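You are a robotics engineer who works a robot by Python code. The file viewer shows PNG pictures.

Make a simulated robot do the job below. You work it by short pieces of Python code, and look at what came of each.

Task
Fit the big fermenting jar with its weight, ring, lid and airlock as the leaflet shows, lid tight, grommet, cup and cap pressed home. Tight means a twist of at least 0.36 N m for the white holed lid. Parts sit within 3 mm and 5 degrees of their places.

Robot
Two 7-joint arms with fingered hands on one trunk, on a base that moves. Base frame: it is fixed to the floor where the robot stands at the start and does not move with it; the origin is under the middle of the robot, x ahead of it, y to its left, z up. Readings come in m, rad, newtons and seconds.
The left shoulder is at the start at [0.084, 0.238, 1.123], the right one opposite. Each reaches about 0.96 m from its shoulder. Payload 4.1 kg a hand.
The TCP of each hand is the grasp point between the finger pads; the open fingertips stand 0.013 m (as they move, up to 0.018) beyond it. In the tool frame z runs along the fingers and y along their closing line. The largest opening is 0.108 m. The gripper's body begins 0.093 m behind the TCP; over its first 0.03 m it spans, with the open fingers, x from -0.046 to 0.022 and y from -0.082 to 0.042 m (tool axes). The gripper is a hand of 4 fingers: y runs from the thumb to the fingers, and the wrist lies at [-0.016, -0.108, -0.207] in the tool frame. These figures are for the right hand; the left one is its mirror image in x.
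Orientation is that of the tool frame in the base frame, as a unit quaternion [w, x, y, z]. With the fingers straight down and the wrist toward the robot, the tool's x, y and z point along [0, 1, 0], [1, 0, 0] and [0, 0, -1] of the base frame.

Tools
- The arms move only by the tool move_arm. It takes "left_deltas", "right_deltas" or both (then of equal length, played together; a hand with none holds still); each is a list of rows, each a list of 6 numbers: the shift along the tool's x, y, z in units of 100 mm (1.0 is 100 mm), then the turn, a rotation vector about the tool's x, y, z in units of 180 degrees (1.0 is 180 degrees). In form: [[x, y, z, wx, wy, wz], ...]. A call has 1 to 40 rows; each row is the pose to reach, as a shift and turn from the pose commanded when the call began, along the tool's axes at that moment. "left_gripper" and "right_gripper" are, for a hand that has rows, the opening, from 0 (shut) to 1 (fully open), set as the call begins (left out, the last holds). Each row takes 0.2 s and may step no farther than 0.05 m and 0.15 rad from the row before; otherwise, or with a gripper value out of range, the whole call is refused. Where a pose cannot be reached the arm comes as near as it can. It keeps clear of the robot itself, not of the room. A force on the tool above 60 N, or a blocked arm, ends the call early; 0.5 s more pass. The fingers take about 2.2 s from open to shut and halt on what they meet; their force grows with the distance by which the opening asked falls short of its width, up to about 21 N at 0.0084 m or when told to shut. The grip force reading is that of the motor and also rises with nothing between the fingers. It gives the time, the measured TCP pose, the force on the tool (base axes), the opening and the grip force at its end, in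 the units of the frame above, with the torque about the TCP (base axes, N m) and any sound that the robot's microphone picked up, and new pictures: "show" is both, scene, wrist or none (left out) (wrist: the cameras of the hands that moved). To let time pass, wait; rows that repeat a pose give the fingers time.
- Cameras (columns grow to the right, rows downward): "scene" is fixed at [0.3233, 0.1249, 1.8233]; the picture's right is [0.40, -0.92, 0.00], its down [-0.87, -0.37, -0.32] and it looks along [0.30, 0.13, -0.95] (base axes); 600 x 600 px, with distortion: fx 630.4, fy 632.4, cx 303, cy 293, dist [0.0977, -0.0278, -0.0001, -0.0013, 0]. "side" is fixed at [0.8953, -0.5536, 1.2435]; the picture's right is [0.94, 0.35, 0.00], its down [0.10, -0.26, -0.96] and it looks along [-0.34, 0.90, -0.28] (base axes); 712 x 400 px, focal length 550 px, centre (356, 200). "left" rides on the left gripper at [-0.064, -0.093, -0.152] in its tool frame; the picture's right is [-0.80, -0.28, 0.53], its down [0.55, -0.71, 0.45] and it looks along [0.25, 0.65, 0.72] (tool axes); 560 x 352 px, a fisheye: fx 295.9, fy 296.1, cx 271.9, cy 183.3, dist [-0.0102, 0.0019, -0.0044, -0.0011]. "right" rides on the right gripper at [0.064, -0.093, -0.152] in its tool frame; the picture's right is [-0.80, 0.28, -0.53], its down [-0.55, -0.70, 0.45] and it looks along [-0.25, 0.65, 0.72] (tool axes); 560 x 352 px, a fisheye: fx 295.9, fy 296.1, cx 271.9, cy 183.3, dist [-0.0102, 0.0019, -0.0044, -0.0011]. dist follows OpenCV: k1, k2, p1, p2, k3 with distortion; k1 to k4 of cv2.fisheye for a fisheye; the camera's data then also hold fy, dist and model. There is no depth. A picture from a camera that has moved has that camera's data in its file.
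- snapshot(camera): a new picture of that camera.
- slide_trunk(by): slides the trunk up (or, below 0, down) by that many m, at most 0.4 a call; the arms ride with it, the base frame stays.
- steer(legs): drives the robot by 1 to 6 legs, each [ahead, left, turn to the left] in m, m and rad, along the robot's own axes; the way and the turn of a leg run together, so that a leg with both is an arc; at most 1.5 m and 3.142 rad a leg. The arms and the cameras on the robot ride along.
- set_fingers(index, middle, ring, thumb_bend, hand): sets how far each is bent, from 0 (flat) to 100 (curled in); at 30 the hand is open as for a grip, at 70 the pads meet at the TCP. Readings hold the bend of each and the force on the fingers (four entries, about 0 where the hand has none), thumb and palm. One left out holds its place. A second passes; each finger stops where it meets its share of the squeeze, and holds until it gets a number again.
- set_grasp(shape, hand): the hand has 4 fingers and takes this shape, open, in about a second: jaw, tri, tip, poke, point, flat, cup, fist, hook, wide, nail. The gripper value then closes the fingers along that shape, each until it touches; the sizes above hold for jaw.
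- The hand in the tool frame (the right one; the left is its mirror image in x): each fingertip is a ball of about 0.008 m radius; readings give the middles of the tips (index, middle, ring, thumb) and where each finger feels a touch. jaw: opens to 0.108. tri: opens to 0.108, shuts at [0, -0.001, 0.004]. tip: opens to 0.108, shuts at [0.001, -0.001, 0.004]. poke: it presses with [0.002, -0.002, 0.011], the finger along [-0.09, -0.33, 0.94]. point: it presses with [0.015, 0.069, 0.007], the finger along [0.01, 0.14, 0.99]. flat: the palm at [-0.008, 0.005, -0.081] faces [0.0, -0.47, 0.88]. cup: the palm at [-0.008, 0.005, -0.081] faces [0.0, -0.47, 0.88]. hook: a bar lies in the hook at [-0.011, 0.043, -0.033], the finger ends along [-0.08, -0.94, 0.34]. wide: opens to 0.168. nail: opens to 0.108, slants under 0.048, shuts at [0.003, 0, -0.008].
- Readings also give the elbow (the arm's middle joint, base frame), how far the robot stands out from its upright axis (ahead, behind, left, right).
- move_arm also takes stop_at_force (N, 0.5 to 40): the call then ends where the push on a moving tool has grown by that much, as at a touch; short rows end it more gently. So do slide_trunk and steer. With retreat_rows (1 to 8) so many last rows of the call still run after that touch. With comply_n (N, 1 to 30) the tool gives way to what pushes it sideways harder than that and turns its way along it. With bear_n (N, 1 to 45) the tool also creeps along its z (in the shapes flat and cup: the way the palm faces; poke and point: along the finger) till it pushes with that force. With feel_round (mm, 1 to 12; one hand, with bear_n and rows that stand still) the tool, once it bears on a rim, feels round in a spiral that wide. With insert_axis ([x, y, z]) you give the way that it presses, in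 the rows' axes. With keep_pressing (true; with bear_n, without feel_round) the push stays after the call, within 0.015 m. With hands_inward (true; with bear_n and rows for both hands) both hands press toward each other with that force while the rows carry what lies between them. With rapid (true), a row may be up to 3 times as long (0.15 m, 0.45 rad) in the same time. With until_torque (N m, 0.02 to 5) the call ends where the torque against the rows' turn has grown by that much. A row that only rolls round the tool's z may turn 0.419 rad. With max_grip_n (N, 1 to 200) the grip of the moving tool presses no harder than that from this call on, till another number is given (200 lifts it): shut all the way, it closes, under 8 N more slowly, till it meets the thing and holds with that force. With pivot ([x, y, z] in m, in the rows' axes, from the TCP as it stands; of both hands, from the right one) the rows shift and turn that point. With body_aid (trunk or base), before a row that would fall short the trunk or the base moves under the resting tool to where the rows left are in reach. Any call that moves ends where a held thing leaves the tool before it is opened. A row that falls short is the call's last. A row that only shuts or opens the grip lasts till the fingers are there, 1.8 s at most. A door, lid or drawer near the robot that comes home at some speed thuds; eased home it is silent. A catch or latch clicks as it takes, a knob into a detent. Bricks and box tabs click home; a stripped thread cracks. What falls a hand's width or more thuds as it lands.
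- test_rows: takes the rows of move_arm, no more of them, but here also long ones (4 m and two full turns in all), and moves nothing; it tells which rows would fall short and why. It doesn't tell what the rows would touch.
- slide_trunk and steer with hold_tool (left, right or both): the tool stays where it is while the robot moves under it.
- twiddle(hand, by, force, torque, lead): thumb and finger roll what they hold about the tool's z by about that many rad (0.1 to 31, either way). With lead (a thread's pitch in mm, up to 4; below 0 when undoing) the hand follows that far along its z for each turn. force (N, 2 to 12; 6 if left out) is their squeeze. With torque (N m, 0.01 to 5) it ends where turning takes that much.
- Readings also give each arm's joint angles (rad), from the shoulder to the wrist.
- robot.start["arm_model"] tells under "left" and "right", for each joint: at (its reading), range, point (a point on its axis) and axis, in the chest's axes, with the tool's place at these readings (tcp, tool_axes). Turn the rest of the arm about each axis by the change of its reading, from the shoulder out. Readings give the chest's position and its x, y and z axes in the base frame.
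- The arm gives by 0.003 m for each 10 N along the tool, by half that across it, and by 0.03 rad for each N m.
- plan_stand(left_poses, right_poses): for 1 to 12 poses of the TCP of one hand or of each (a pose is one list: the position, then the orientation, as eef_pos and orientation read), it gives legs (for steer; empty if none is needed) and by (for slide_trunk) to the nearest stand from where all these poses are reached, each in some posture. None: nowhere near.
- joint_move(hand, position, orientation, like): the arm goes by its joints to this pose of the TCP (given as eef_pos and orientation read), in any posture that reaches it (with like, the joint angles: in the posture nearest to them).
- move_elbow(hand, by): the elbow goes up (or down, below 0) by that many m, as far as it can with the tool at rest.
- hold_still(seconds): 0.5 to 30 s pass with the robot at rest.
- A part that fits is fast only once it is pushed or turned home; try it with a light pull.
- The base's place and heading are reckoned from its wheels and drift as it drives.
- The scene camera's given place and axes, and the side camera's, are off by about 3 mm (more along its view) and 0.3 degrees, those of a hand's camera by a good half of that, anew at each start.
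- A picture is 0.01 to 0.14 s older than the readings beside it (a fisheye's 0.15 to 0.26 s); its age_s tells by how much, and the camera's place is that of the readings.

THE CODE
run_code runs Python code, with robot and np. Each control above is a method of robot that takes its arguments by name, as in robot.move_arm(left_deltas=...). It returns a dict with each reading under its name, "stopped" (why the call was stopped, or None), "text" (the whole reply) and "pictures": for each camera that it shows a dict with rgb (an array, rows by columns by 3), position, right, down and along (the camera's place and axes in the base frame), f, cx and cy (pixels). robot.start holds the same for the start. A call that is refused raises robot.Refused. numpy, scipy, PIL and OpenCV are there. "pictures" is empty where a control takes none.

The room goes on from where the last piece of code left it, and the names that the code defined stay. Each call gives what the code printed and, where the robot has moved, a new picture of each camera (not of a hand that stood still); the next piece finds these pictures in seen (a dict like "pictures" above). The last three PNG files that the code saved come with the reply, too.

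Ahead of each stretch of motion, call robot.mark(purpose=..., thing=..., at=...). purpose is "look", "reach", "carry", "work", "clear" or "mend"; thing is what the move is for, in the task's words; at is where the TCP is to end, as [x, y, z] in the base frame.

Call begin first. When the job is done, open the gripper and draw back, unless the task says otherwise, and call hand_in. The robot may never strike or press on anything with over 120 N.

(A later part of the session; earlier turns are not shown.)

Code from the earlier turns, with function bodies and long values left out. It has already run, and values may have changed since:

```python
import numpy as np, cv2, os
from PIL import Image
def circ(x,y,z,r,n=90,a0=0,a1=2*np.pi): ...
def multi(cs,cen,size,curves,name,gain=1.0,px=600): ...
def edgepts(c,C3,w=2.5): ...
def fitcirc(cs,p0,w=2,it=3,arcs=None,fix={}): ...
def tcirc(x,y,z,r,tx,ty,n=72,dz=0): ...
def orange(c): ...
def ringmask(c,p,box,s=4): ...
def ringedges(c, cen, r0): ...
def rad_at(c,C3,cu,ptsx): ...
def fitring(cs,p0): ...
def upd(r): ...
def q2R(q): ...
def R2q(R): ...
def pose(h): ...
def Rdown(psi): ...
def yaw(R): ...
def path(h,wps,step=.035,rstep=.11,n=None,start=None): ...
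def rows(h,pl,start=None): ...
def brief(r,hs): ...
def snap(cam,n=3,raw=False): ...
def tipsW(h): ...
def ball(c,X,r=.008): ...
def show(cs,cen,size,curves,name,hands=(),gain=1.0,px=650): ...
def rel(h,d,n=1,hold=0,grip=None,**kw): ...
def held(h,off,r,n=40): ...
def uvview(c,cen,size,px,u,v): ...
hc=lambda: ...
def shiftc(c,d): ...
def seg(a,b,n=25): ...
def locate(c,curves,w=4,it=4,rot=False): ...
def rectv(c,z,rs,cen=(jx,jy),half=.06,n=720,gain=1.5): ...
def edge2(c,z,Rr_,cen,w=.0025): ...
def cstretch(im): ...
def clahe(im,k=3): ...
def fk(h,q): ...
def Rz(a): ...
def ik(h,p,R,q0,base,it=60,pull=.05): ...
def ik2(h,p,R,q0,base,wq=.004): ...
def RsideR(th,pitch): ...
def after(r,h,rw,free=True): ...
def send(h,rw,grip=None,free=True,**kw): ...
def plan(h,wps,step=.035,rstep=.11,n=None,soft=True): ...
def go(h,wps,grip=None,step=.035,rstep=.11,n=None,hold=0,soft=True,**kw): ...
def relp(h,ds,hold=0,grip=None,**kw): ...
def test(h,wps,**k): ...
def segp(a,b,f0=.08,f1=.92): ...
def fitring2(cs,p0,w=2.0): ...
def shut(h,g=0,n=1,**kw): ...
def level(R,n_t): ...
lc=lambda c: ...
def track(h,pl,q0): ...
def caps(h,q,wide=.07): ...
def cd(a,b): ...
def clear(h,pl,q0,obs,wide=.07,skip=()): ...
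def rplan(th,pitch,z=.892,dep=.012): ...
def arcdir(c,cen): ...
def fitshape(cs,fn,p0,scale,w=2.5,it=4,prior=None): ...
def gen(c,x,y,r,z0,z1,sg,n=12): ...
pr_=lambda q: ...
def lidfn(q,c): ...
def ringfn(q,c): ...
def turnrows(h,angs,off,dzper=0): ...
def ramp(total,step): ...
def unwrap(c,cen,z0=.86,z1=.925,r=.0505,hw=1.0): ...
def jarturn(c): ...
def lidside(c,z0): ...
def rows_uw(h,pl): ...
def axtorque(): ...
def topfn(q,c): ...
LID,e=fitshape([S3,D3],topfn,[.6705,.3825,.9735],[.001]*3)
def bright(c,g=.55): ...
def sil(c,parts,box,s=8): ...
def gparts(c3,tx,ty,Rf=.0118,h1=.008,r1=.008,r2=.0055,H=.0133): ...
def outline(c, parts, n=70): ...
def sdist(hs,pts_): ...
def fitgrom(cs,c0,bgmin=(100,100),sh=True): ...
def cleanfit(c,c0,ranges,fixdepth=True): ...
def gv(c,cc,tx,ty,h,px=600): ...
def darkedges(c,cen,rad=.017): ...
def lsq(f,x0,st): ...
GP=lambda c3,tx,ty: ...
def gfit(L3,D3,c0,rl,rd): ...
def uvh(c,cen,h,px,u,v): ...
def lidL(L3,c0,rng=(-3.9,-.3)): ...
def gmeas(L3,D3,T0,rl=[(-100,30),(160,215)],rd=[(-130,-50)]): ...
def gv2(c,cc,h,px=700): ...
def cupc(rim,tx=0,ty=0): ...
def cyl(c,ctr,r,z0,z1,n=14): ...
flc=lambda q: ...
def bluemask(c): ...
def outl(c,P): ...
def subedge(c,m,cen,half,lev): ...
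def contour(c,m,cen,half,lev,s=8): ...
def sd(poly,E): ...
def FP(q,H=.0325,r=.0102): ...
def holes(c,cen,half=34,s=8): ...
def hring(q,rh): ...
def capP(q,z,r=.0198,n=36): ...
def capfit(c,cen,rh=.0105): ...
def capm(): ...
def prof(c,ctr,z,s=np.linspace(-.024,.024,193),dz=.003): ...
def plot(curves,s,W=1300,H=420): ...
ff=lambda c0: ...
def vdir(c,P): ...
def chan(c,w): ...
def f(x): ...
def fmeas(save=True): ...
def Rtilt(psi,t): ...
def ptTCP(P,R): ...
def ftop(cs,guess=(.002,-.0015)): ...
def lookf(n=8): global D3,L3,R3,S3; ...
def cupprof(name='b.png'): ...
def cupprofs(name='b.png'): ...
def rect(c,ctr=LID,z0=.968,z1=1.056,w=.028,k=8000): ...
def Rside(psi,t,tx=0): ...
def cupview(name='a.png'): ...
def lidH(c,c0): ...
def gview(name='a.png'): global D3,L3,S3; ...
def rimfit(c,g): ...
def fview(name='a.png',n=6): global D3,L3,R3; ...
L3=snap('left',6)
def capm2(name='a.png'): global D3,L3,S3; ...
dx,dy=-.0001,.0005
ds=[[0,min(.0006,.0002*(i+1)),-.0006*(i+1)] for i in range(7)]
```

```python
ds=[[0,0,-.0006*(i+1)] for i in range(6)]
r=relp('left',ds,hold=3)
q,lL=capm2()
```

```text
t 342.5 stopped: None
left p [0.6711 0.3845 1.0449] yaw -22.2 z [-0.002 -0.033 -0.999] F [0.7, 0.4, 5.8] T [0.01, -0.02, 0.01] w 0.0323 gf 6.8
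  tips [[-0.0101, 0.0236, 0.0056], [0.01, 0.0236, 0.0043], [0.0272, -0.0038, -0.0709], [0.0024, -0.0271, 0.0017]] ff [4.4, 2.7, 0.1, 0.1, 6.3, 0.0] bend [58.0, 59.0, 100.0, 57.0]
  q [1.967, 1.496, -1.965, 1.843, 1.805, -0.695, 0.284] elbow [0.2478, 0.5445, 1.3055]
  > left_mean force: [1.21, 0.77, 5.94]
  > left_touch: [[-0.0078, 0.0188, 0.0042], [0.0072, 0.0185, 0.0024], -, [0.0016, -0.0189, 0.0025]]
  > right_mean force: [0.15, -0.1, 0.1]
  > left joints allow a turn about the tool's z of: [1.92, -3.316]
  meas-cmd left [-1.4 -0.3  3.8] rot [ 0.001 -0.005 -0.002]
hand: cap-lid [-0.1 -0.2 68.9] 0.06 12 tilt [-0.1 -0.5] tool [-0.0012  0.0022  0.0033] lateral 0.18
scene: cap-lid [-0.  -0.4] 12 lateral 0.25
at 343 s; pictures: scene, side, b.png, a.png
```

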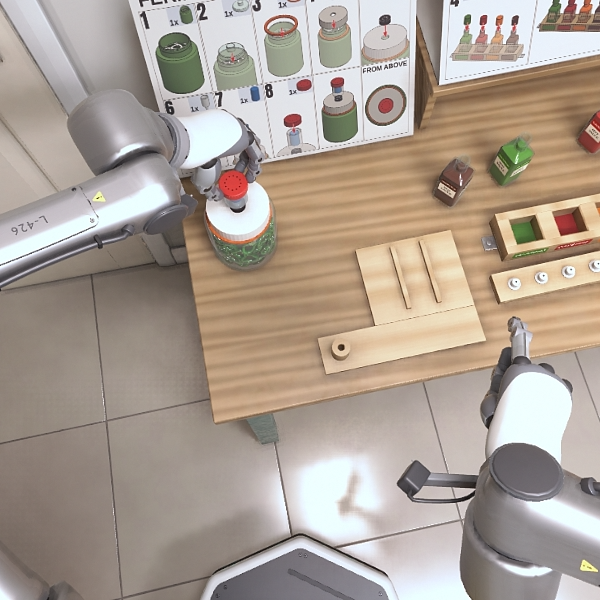

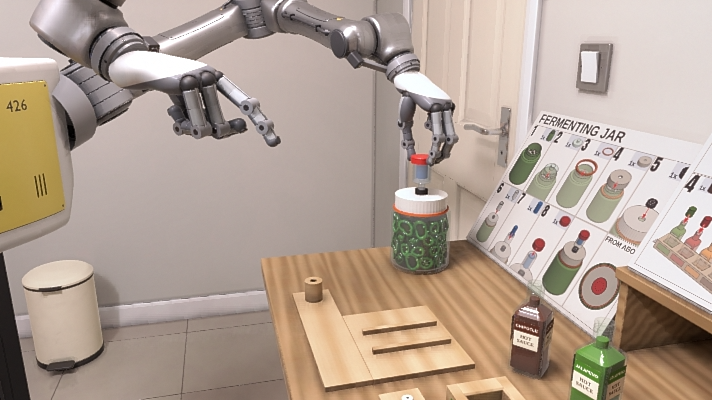

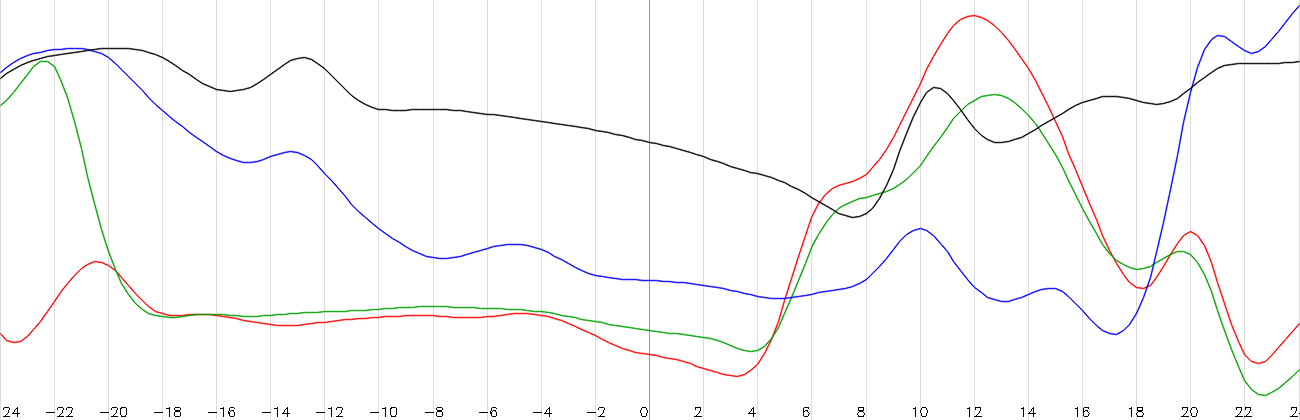

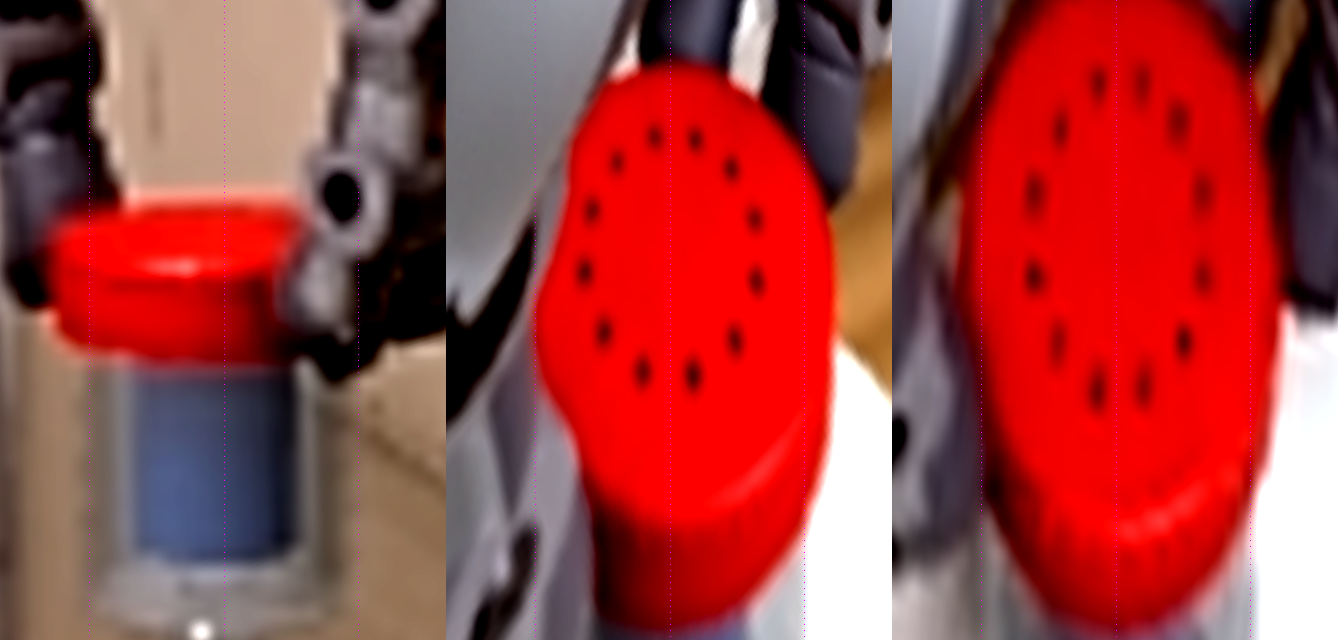

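```python
ds=[[.00018*(i+1),.00008*(i+1),-.0005*(i+1)] for i in range(6)]
r=relp('left',ds,hold=3,grip=0,max_grip_n=11)
q,lL=capm2()
```

```text
t 344.8 stopped: None
left p [0.6721 0.3849 1.0424] yaw -22.0 z [ 0.001 -0.033 -0.999] F [-1.3, -0.7, 10.0] T [-0.01, 0.03, 0.0] w 0.0318 gf 11.1
  tips [[-0.0097, 0.0229, 0.0044], [0.0095, 0.0222, 0.0048], [0.0272, -0.0038, -0.0709], [0.0023, -0.0246, 0.0031]] ff [7.1, 4.6, 0.0, 0.0, 11.1, 0.0] bend [58.0, 60.0, 100.0, 57.0]
  q [1.96, 1.492, -1.963, 1.838, 1.805, -0.689, 0.281] elbow [0.2502, 0.5423, 1.3037]
  > left_mean force: [-0.9, -0.28, 9.52]
  > left_touch: [[-0.0066, 0.0183, 0.0032], [0.007, 0.0173, 0.0021], -, [0.001, -0.0203, 0.002]]
  > right_mean force: [-0.11, 0.1, -0.02]
  > left joints allow a turn about the tool's z of: [1.92, -3.316]
  meas-cmd left [-1.1 -0.3  3.3] rot [ 0.    -0.006  0.002]
hand: cap-lid [ 0.4  0.1 68.8] 0.07 12 tilt [-0.3  0.3] tool [-0.0004  0.0022  0.0015] lateral -0.01
scene: cap-lid [ 0.5 -0. ] 12 lateral 0.3
at 345 s; pictures: scene, side, b.png, a.png
```

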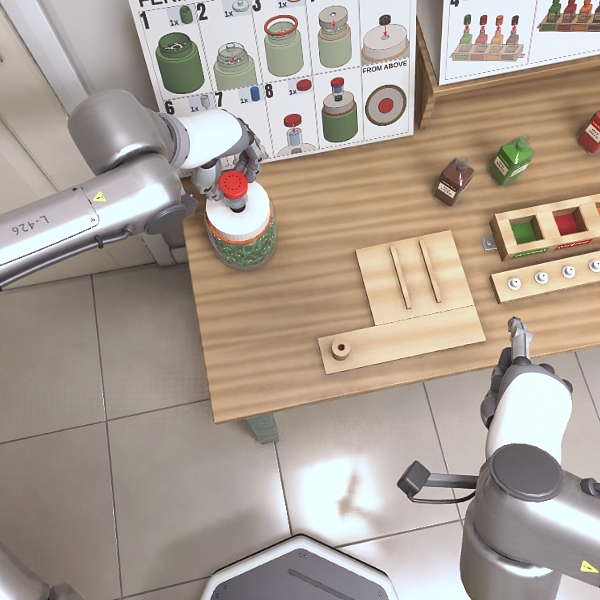

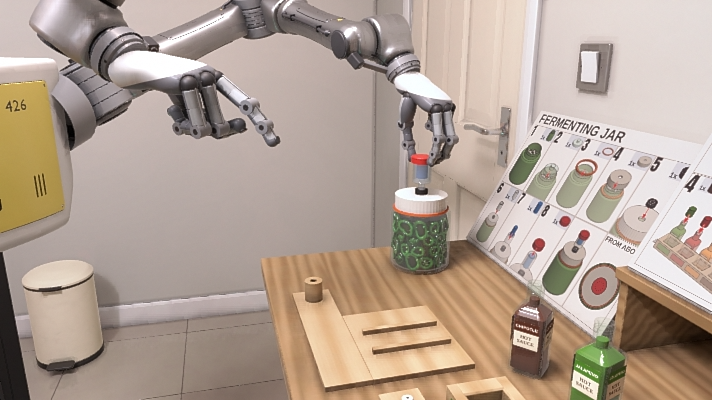

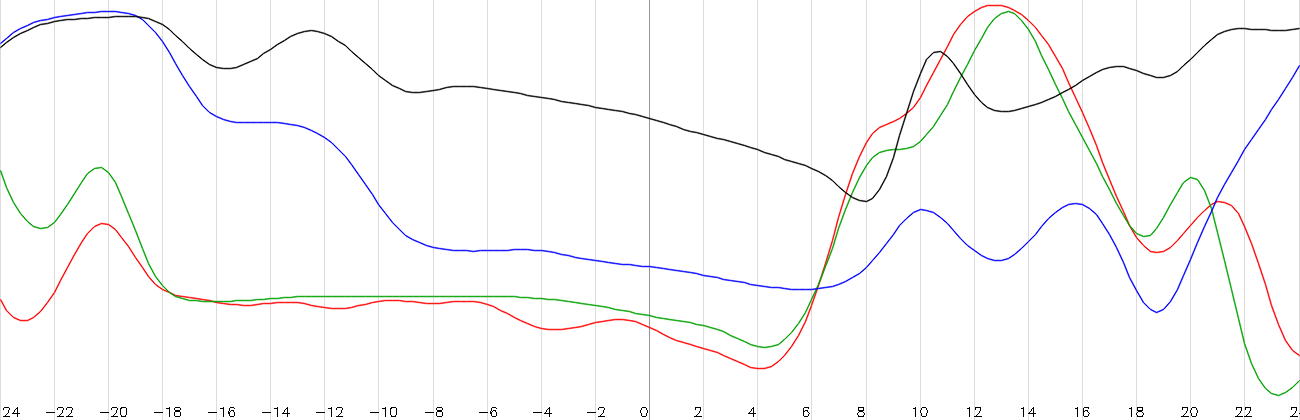

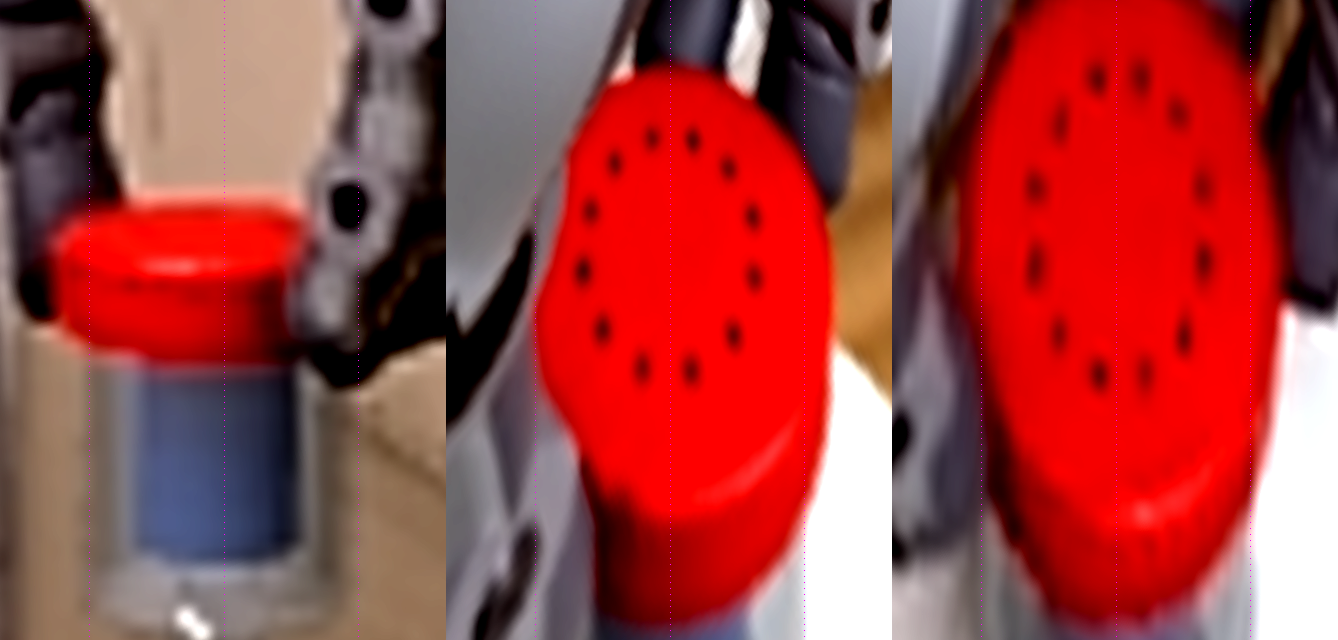

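```python
print(r['text'])
S3=snap('scene',12); D3=snap('side',16)
a=cv2.resize(np.clip(S3['rgb'],0,255).astype(np.uint8)[50:170,250:420],None,fx=7,fy=7,interpolation=cv2.INTER_CUBIC)
Image.fromarray(a).save('a.png')
a=cv2.resize(np.clip(D3['rgb'],0,255).astype(np.uint8)[180:340,460:640],None,fx=6,fy=6,interpolation=cv2.INTER_CUBIC)
Image.fromarray(a).save('b.png')
```

```text
t: 344.8
left_eef_pos: [0.6721, 0.3849, 1.0424]
left_orientation: [0.014, 0.829, 0.559, -0.009]
left_contact_force: [-1.3, -0.7, 10.0]
left_mean force: [-0.9, -0.28, 9.52]
left_torque: [-0.01, 0.03, 0.0]
left_grip_width: 0.0318
left_grasp_force: 11.1
left_shape: tri
left_bend: [58.0, 60.0, 100.0, 57.0]
left_finger forces: [7.1, 4.6, 0.0, 0.0, 11.1, 0.0]
left_fingertips: [[-0.0097, 0.0229, 0.0044], [0.0095, 0.0222, 0.0048], [0.0272, -0.0038, -0.0709], [0.0023, -0.0246, 0.0031]]
left_touch: [[-0.0066, 0.0183, 0.0032], [0.007, 0.0173, 0.0021], -, [0.001, -0.0203, 0.002]]
left_joint angles: [1.96, 1.492, -1.963, 1.838, 1.805, -0.689, 0.281]
left_elbow: [0.2502, 0.5423, 1.3037]
right_eef_pos: [0.5291, -0.0207, 1.109]
right_orientation: [0.091, 0.731, 0.658, 0.156]
right_contact_force: [0.4, -0.8, -0.3]
right_mean force: [-0.11, 0.1, -0.02]
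right_torque: [0.01, 0.04, 0.01]
right_grip_width: 0.1036
right_grasp_force: 0.0
right_shape: point
right_bend: [28.0, 99.0, 100.0, 99.0]
right_finger forces: [0.0, 0.1, 0.0, 0.0, 0.1, 0.0]
right_fingertips: [[0.0146, 0.0681, -0.0001], [-0.0115, -0.0073, -0.0604], [-0.0268, -0.0101, -0.0683], [0.0106, 0.0342, -0.0287]]
right_joint angles: [2.271, 0.862, -1.662, 2.152, -1.946, 1.356, -1.134]
right_elbow: [0.3498, -0.3337, 1.4158]
left joints allow a turn about the tool's z of: [1.92, -3.316]
trunk travel left (down, up): [-0.631, 0.309]
robot x, y, heading: [0.0014, -0.0012, -0.004]
stands out: [0.738, 0.289, 0.629, 0.405]
chest position: [0.0029, 0.0013, 1.1237]
chest axes: [[1.0, 0.0, -0.0026], [0.0, 1.0, -0.0007], [0.0026, 0.0007, 1.0]]
at 345 s; pictures: a.png, b.png
```

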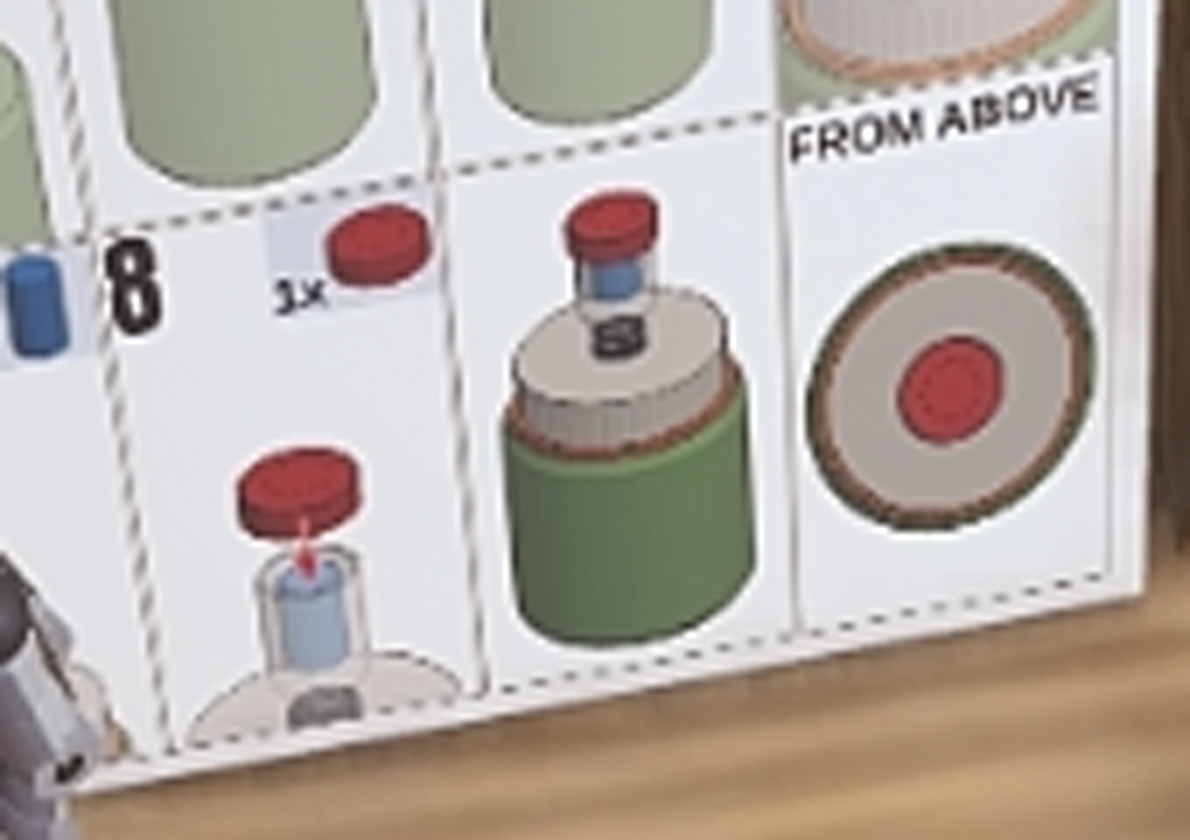

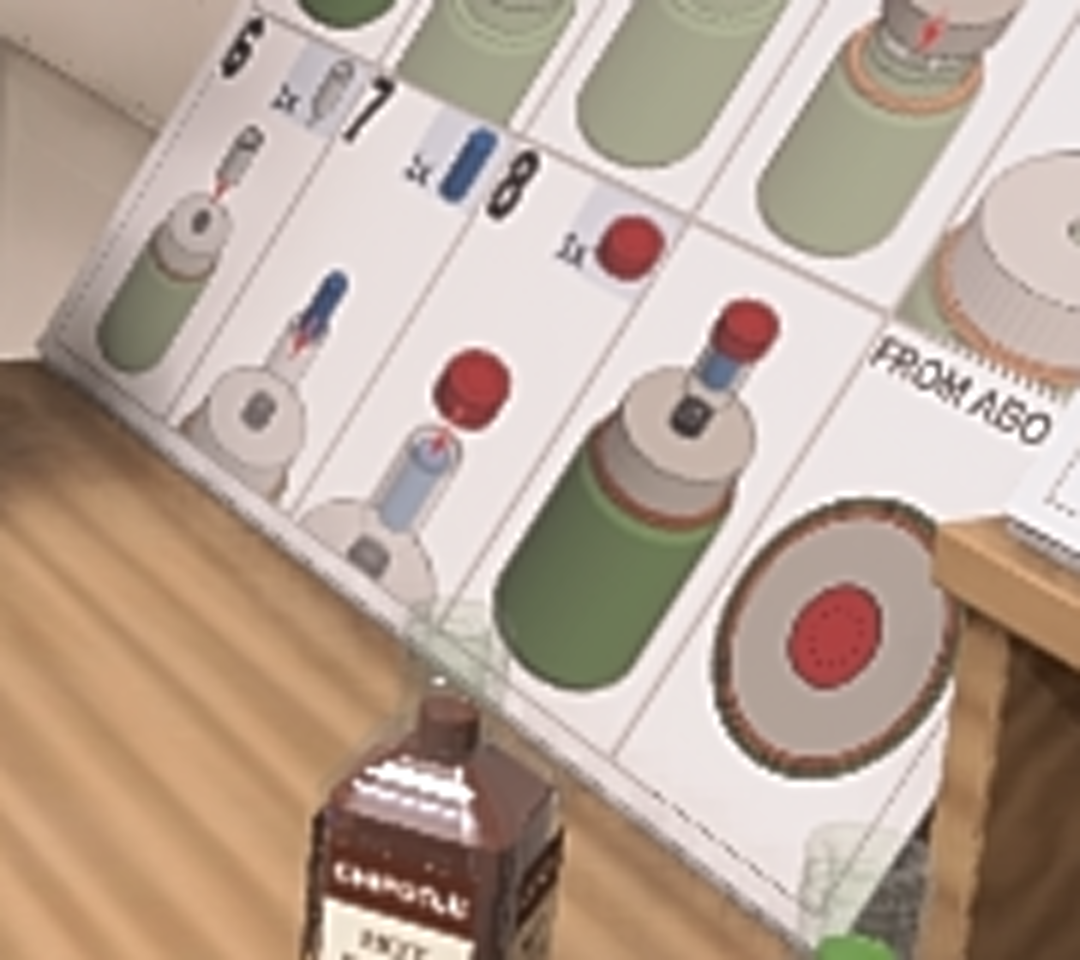

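```python
ds=[[.00003*(i+1),0,-.0006*(i+1)] for i in range(6)]
r=relp('left',ds,hold=3,grip=0,max_grip_n=18)
q,lL=capm2()
```

```text
t 347.1 stopped: None
left p [0.6732 0.3841 1.0414] yaw -22.2 z [ 0.001 -0.033 -0.999] F [-1.2, 1.7, 11.7] T [0.03, 0.03, -0.01] w 0.0309 gf 18.2
  tips [[-0.0097, 0.0227, 0.0039], [0.0095, 0.0212, 0.0048], [0.0272, -0.0038, -0.0709], [0.0023, -0.0246, 0.0031]] ff [10.4, 7.2, 0.0, 0.0, 18.4, 0.0] bend [59.0, 61.0, 100.0, 56.0]
  q [1.953, 1.489, -1.962, 1.834, 1.801, -0.682, 0.283] elbow [0.2509, 0.5443, 1.3049]
  > left_mean force: [-1.8, 0.96, 13.43]
  > left_touch: [[-0.0076, 0.0178, 0.0032], [0.0069, 0.0174, 0.0023], -, [0.0009, -0.0199, 0.0012]]
  > right_mean force: [-0.23, 0.24, -0.15]
  > left joints allow a turn about the tool's z of: [1.92, -3.316]
  > heard: snap, pop
  meas-cmd left [ 0.1 -1.   5.1] rot [ 0.    -0.005 -0.002]
hand: cap-lid [ 0.5 -0.2 69.2] 0.04 12 tilt [-0.   1.2] tool [-0.0008  0.0005 -0.001 ] lateral 0.3
scene: cap-lid [ 0.7 -0.5] 12 lateral 0.84
at 347 s; pictures: scene, side, b.png, a.png
```

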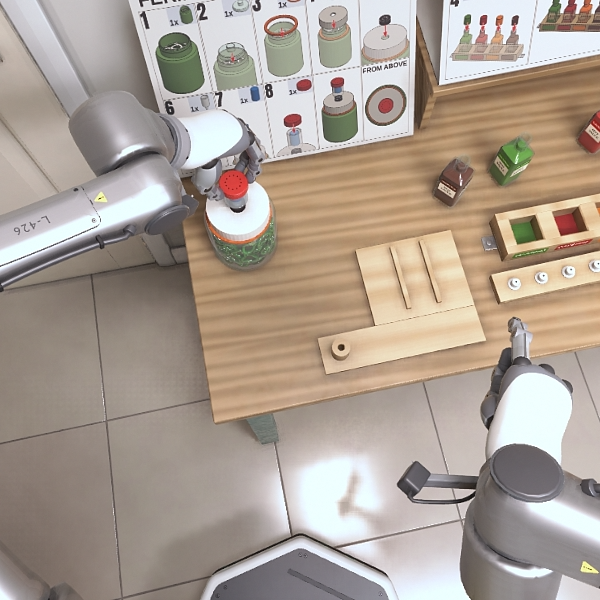

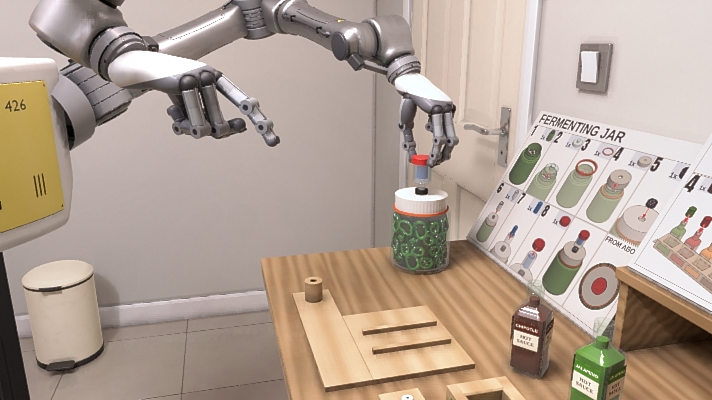

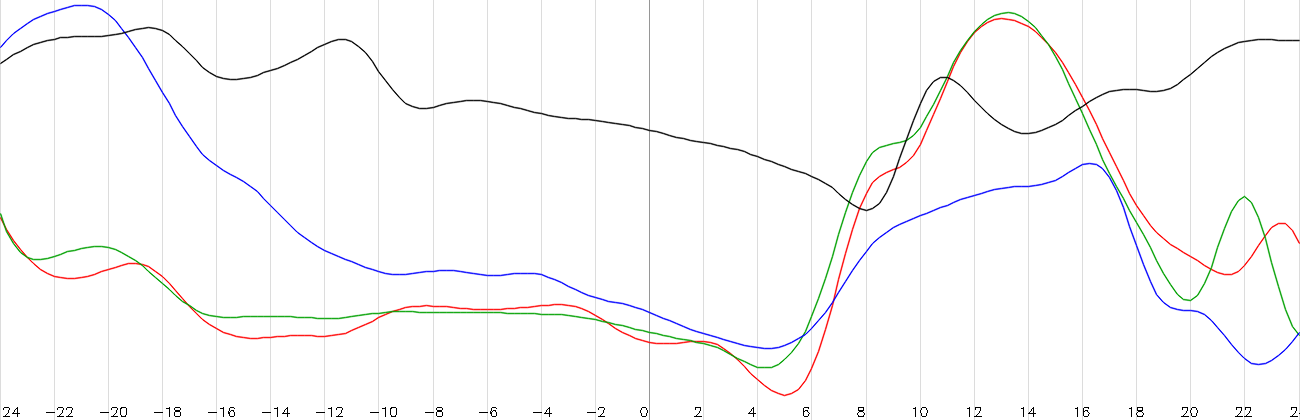

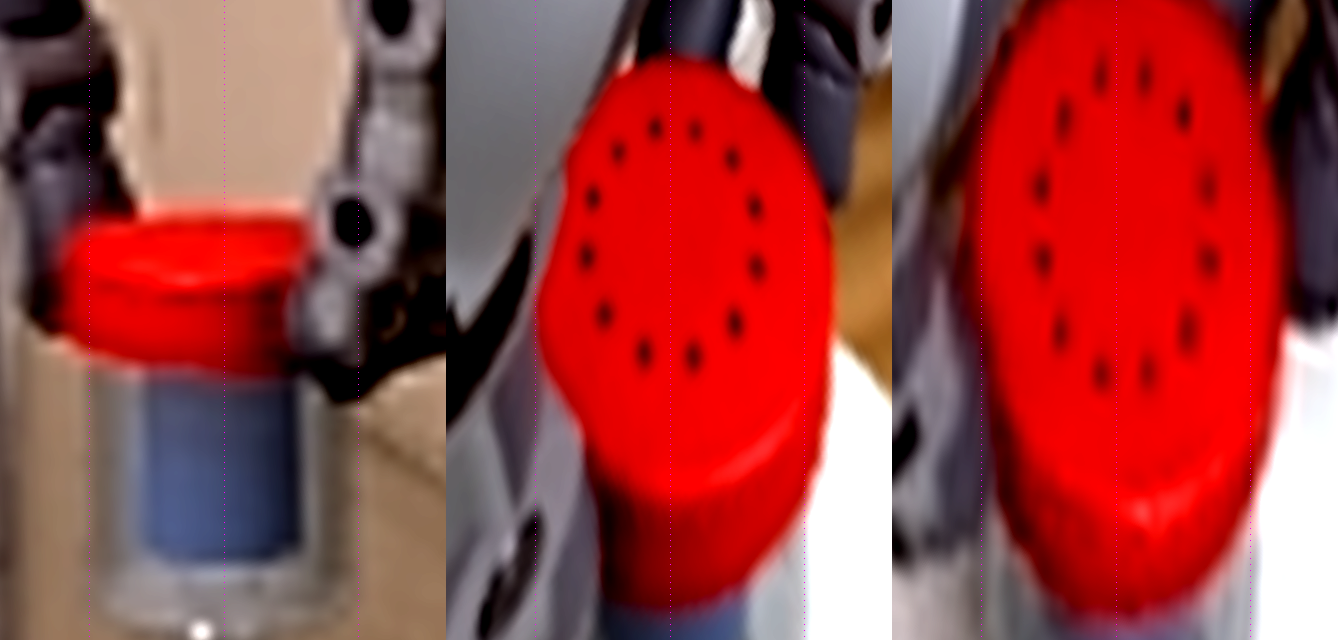

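```python
def stack(name='a.png',z0=.962,z1=1.058):
    ims=[rect(D3,z0=z0,z1=z1),rect(L3,lidL(L3,LID+[.003,-.001,0])[0][0],z0=z0-.012,z1=z1-.012),rect(S3,z0=z0-.012,z1=z1-.012)]
    im=np.hstack([i[:760,:446] for i in ims]); Image.fromarray(im).save(name); return im
imA=stack('c.png'); DA,LA,SA=D3,L3,S3
robot.mark(purpose='work',thing='red cap',at=[0.6722,0.3847,1.043])
ds=[[-.0012*min(1,(i+1)/3),.0002*min(1,(i+1)/3),.0011*(i+1)] for i in range(5)]
r=relp('left',ds,hold=3,grip=0,max_grip_n=8)
q,lL=capm2()
imB=stack('b.png'); DB,LB,SB=D3,L3,S3
```

```text
t 349.2 stopped: None
left p [0.673  0.3845 1.042 ] yaw -22.1 z [-0.005 -0.035 -0.999] F [1.2, -1.0, 2.9] T [-0.03, -0.03, 0.0] w 0.0324 gf 8.1
  tips [[-0.0098, 0.0231, 0.0032], [0.0086, 0.0216, 0.0038], [0.0272, -0.0038, -0.0709], [0.0019, -0.0267, 0.0033]] ff [6.5, 4.1, 0.0, 0.0, 7.6, 0.0] bend [58.0, 60.0, 100.0, 57.0]
  q [1.958, 1.496, -1.958, 1.843, 1.801, -0.693, 0.284] elbow [0.2529, 0.5417, 1.3052]
  > left_mean force: [0.97, -0.59, 2.82]
  > left_touch: [[-0.0067, 0.0186, 0.0041], [0.0066, 0.017, 0.0031], -, [0.0009, -0.0197, 0.0021]]
  > right_mean force: [0.1, -0.09, 0.01]
  > left joints allow a turn about the tool's z of: [1.92, -3.316]
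  meas-cmd left [ 1.1 -0.6 -1.1] rot [-0.001  0.003 -0.   ]
hand: cap-lid [-0.2  0.4 68.1] 0.07 12 tilt [-0.1 -0.7] tool [-0.0002  0.0013  0.0003] lateral -0.42
scene: cap-lid [-0.   0.1] 12 lateral -0.12
at 349 s; pictures: scene, side, c.png, a.png, b.png
```

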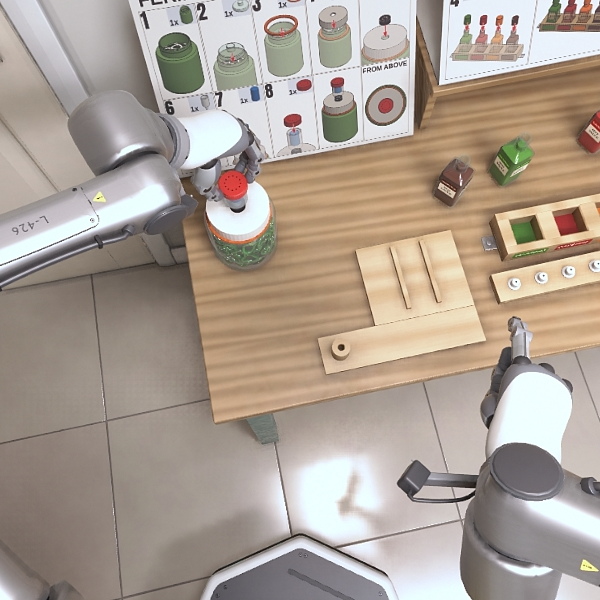

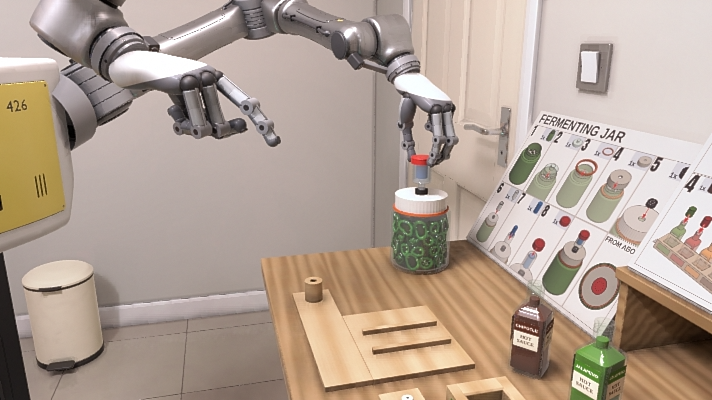

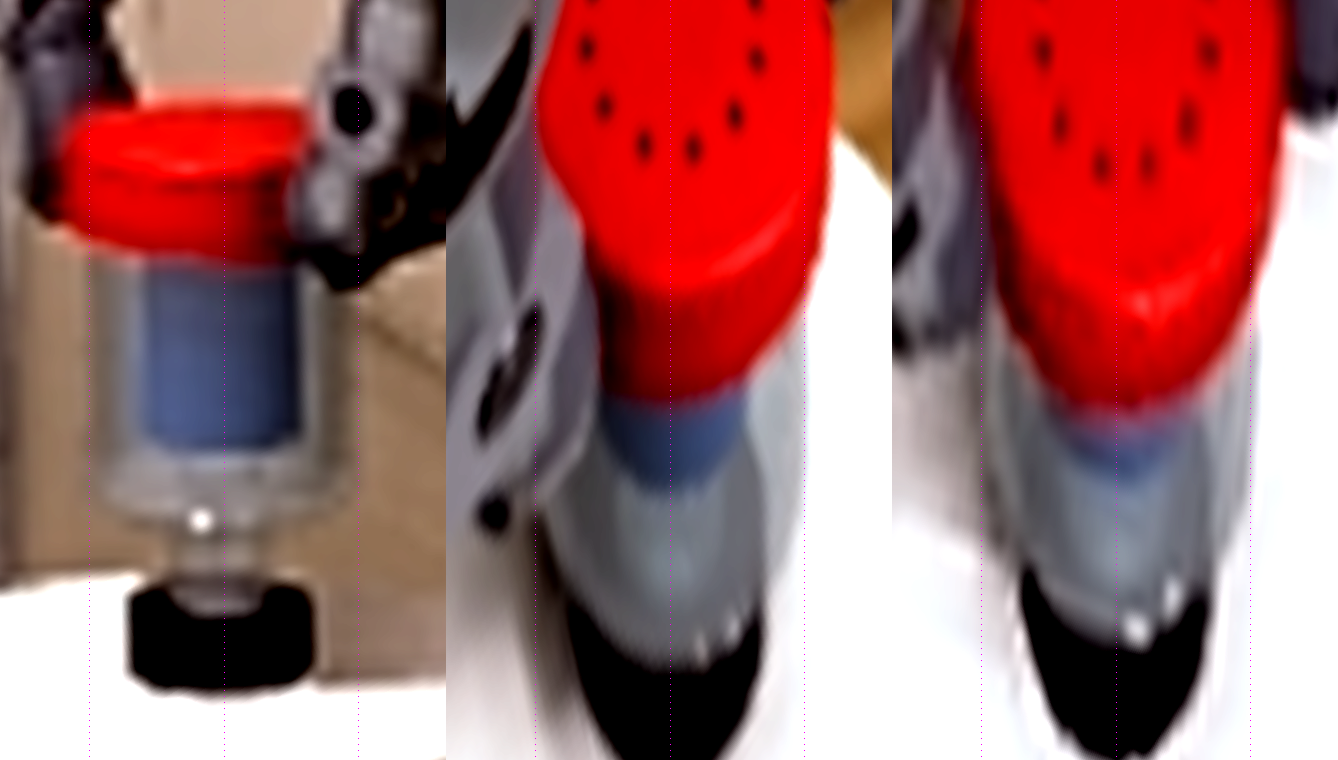

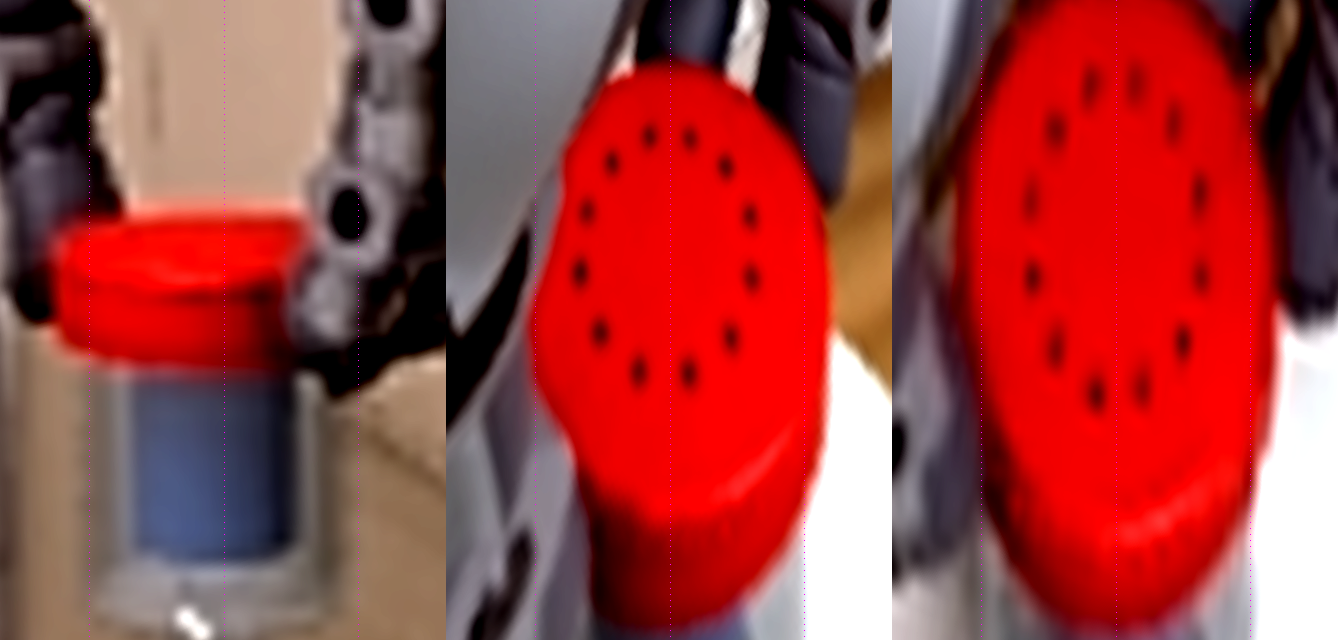

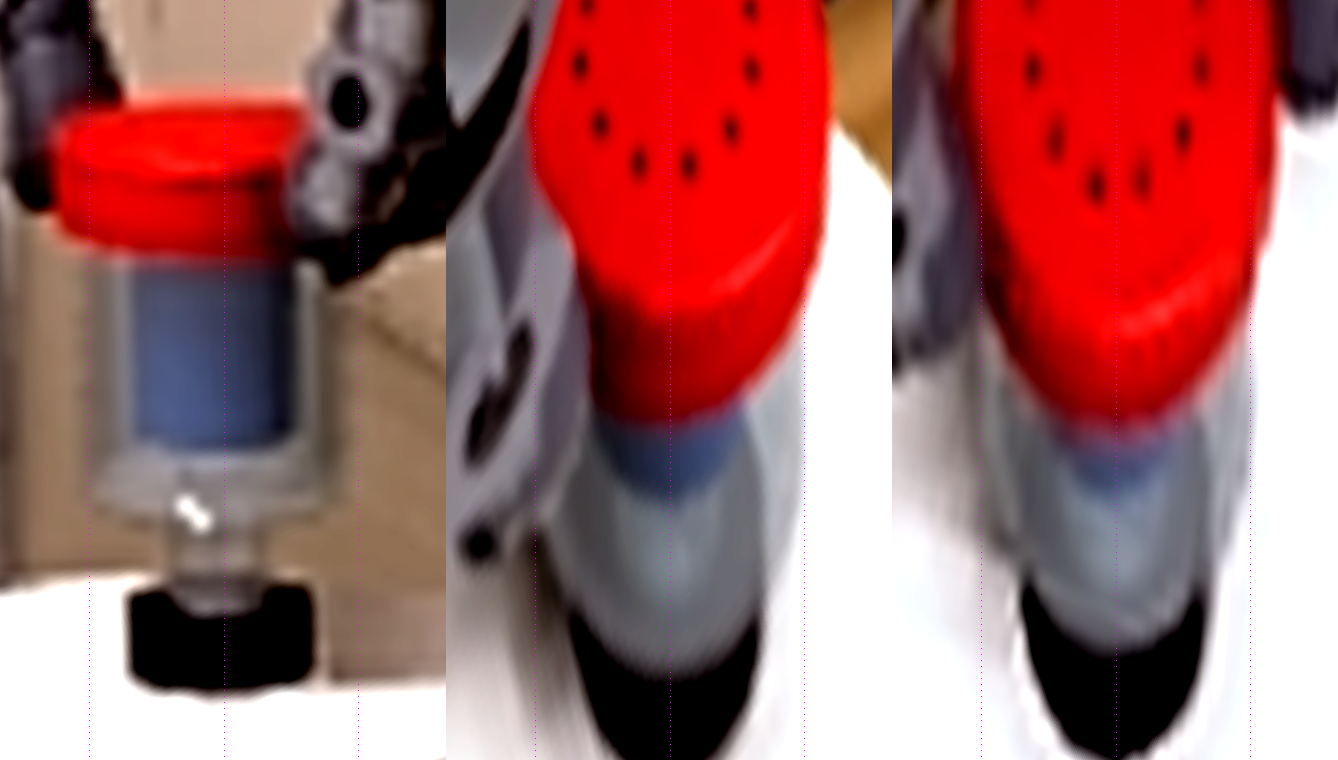

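```python
ds=[[.0005*min(1,(i+1)/3),-.0003*min(1,(i+1)/3),.0009*(i+1)] for i in range(5)]
r=relp('left',ds,hold=3)
q,lL=capm2()
imC=stack('b.png'); DC,LC,SC=D3,L3,S3
Image.fromarray(np.hstack([imB[:,:446],imC[:,:446]])).save('c.png')
```

```text
t 351.3 stopped: None
left p [0.6728 0.3844 1.0425] yaw -22.1 z [-0.005 -0.035 -0.999] F [0.3, -0.5, 1.2] T [0.01, -0.03, -0.05] w 0.0324 gf 7.9
  tips [[-0.0095, 0.0226, 0.0039], [0.0107, 0.0221, 0.0036], [0.0272, -0.0038, -0.0709], [0.0019, -0.0267, 0.0033]] ff [5.9, 3.0, 0.0, 0.1, 7.4, 0.1] bend [59.0, 60.0, 100.0, 56.0]
  q [1.958, 1.496, -1.955, 1.838, 1.806, -0.698, 0.281] elbow [0.2529, 0.5417, 1.3052]
  > left_mean force: [0.42, -0.28, 0.55]
  > left_touch: [[-0.0066, 0.018, 0.0043], [0.0073, 0.0179, 0.0034], -, [0.0012, -0.0204, 0.0021]]
  > right_mean force: [-0.26, -0.15, -0.14]
  > left joints allow a turn about the tool's z of: [1.92, -3.316]
  meas-cmd left [ 0.1 -0.2 -4.8] rot [-0.001  0.002 -0.   ]
hand: cap-lid [ 0.1  0.9 69.4] 0.04 12 tilt [-0.2 -0.1] tool [-0.0007  0.001  -0.0006] lateral -0.85
scene: cap-lid [0.2 0.7] 12 lateral -0.43
at 351 s; pictures: scene, side, a.png, b.png, c.png
```

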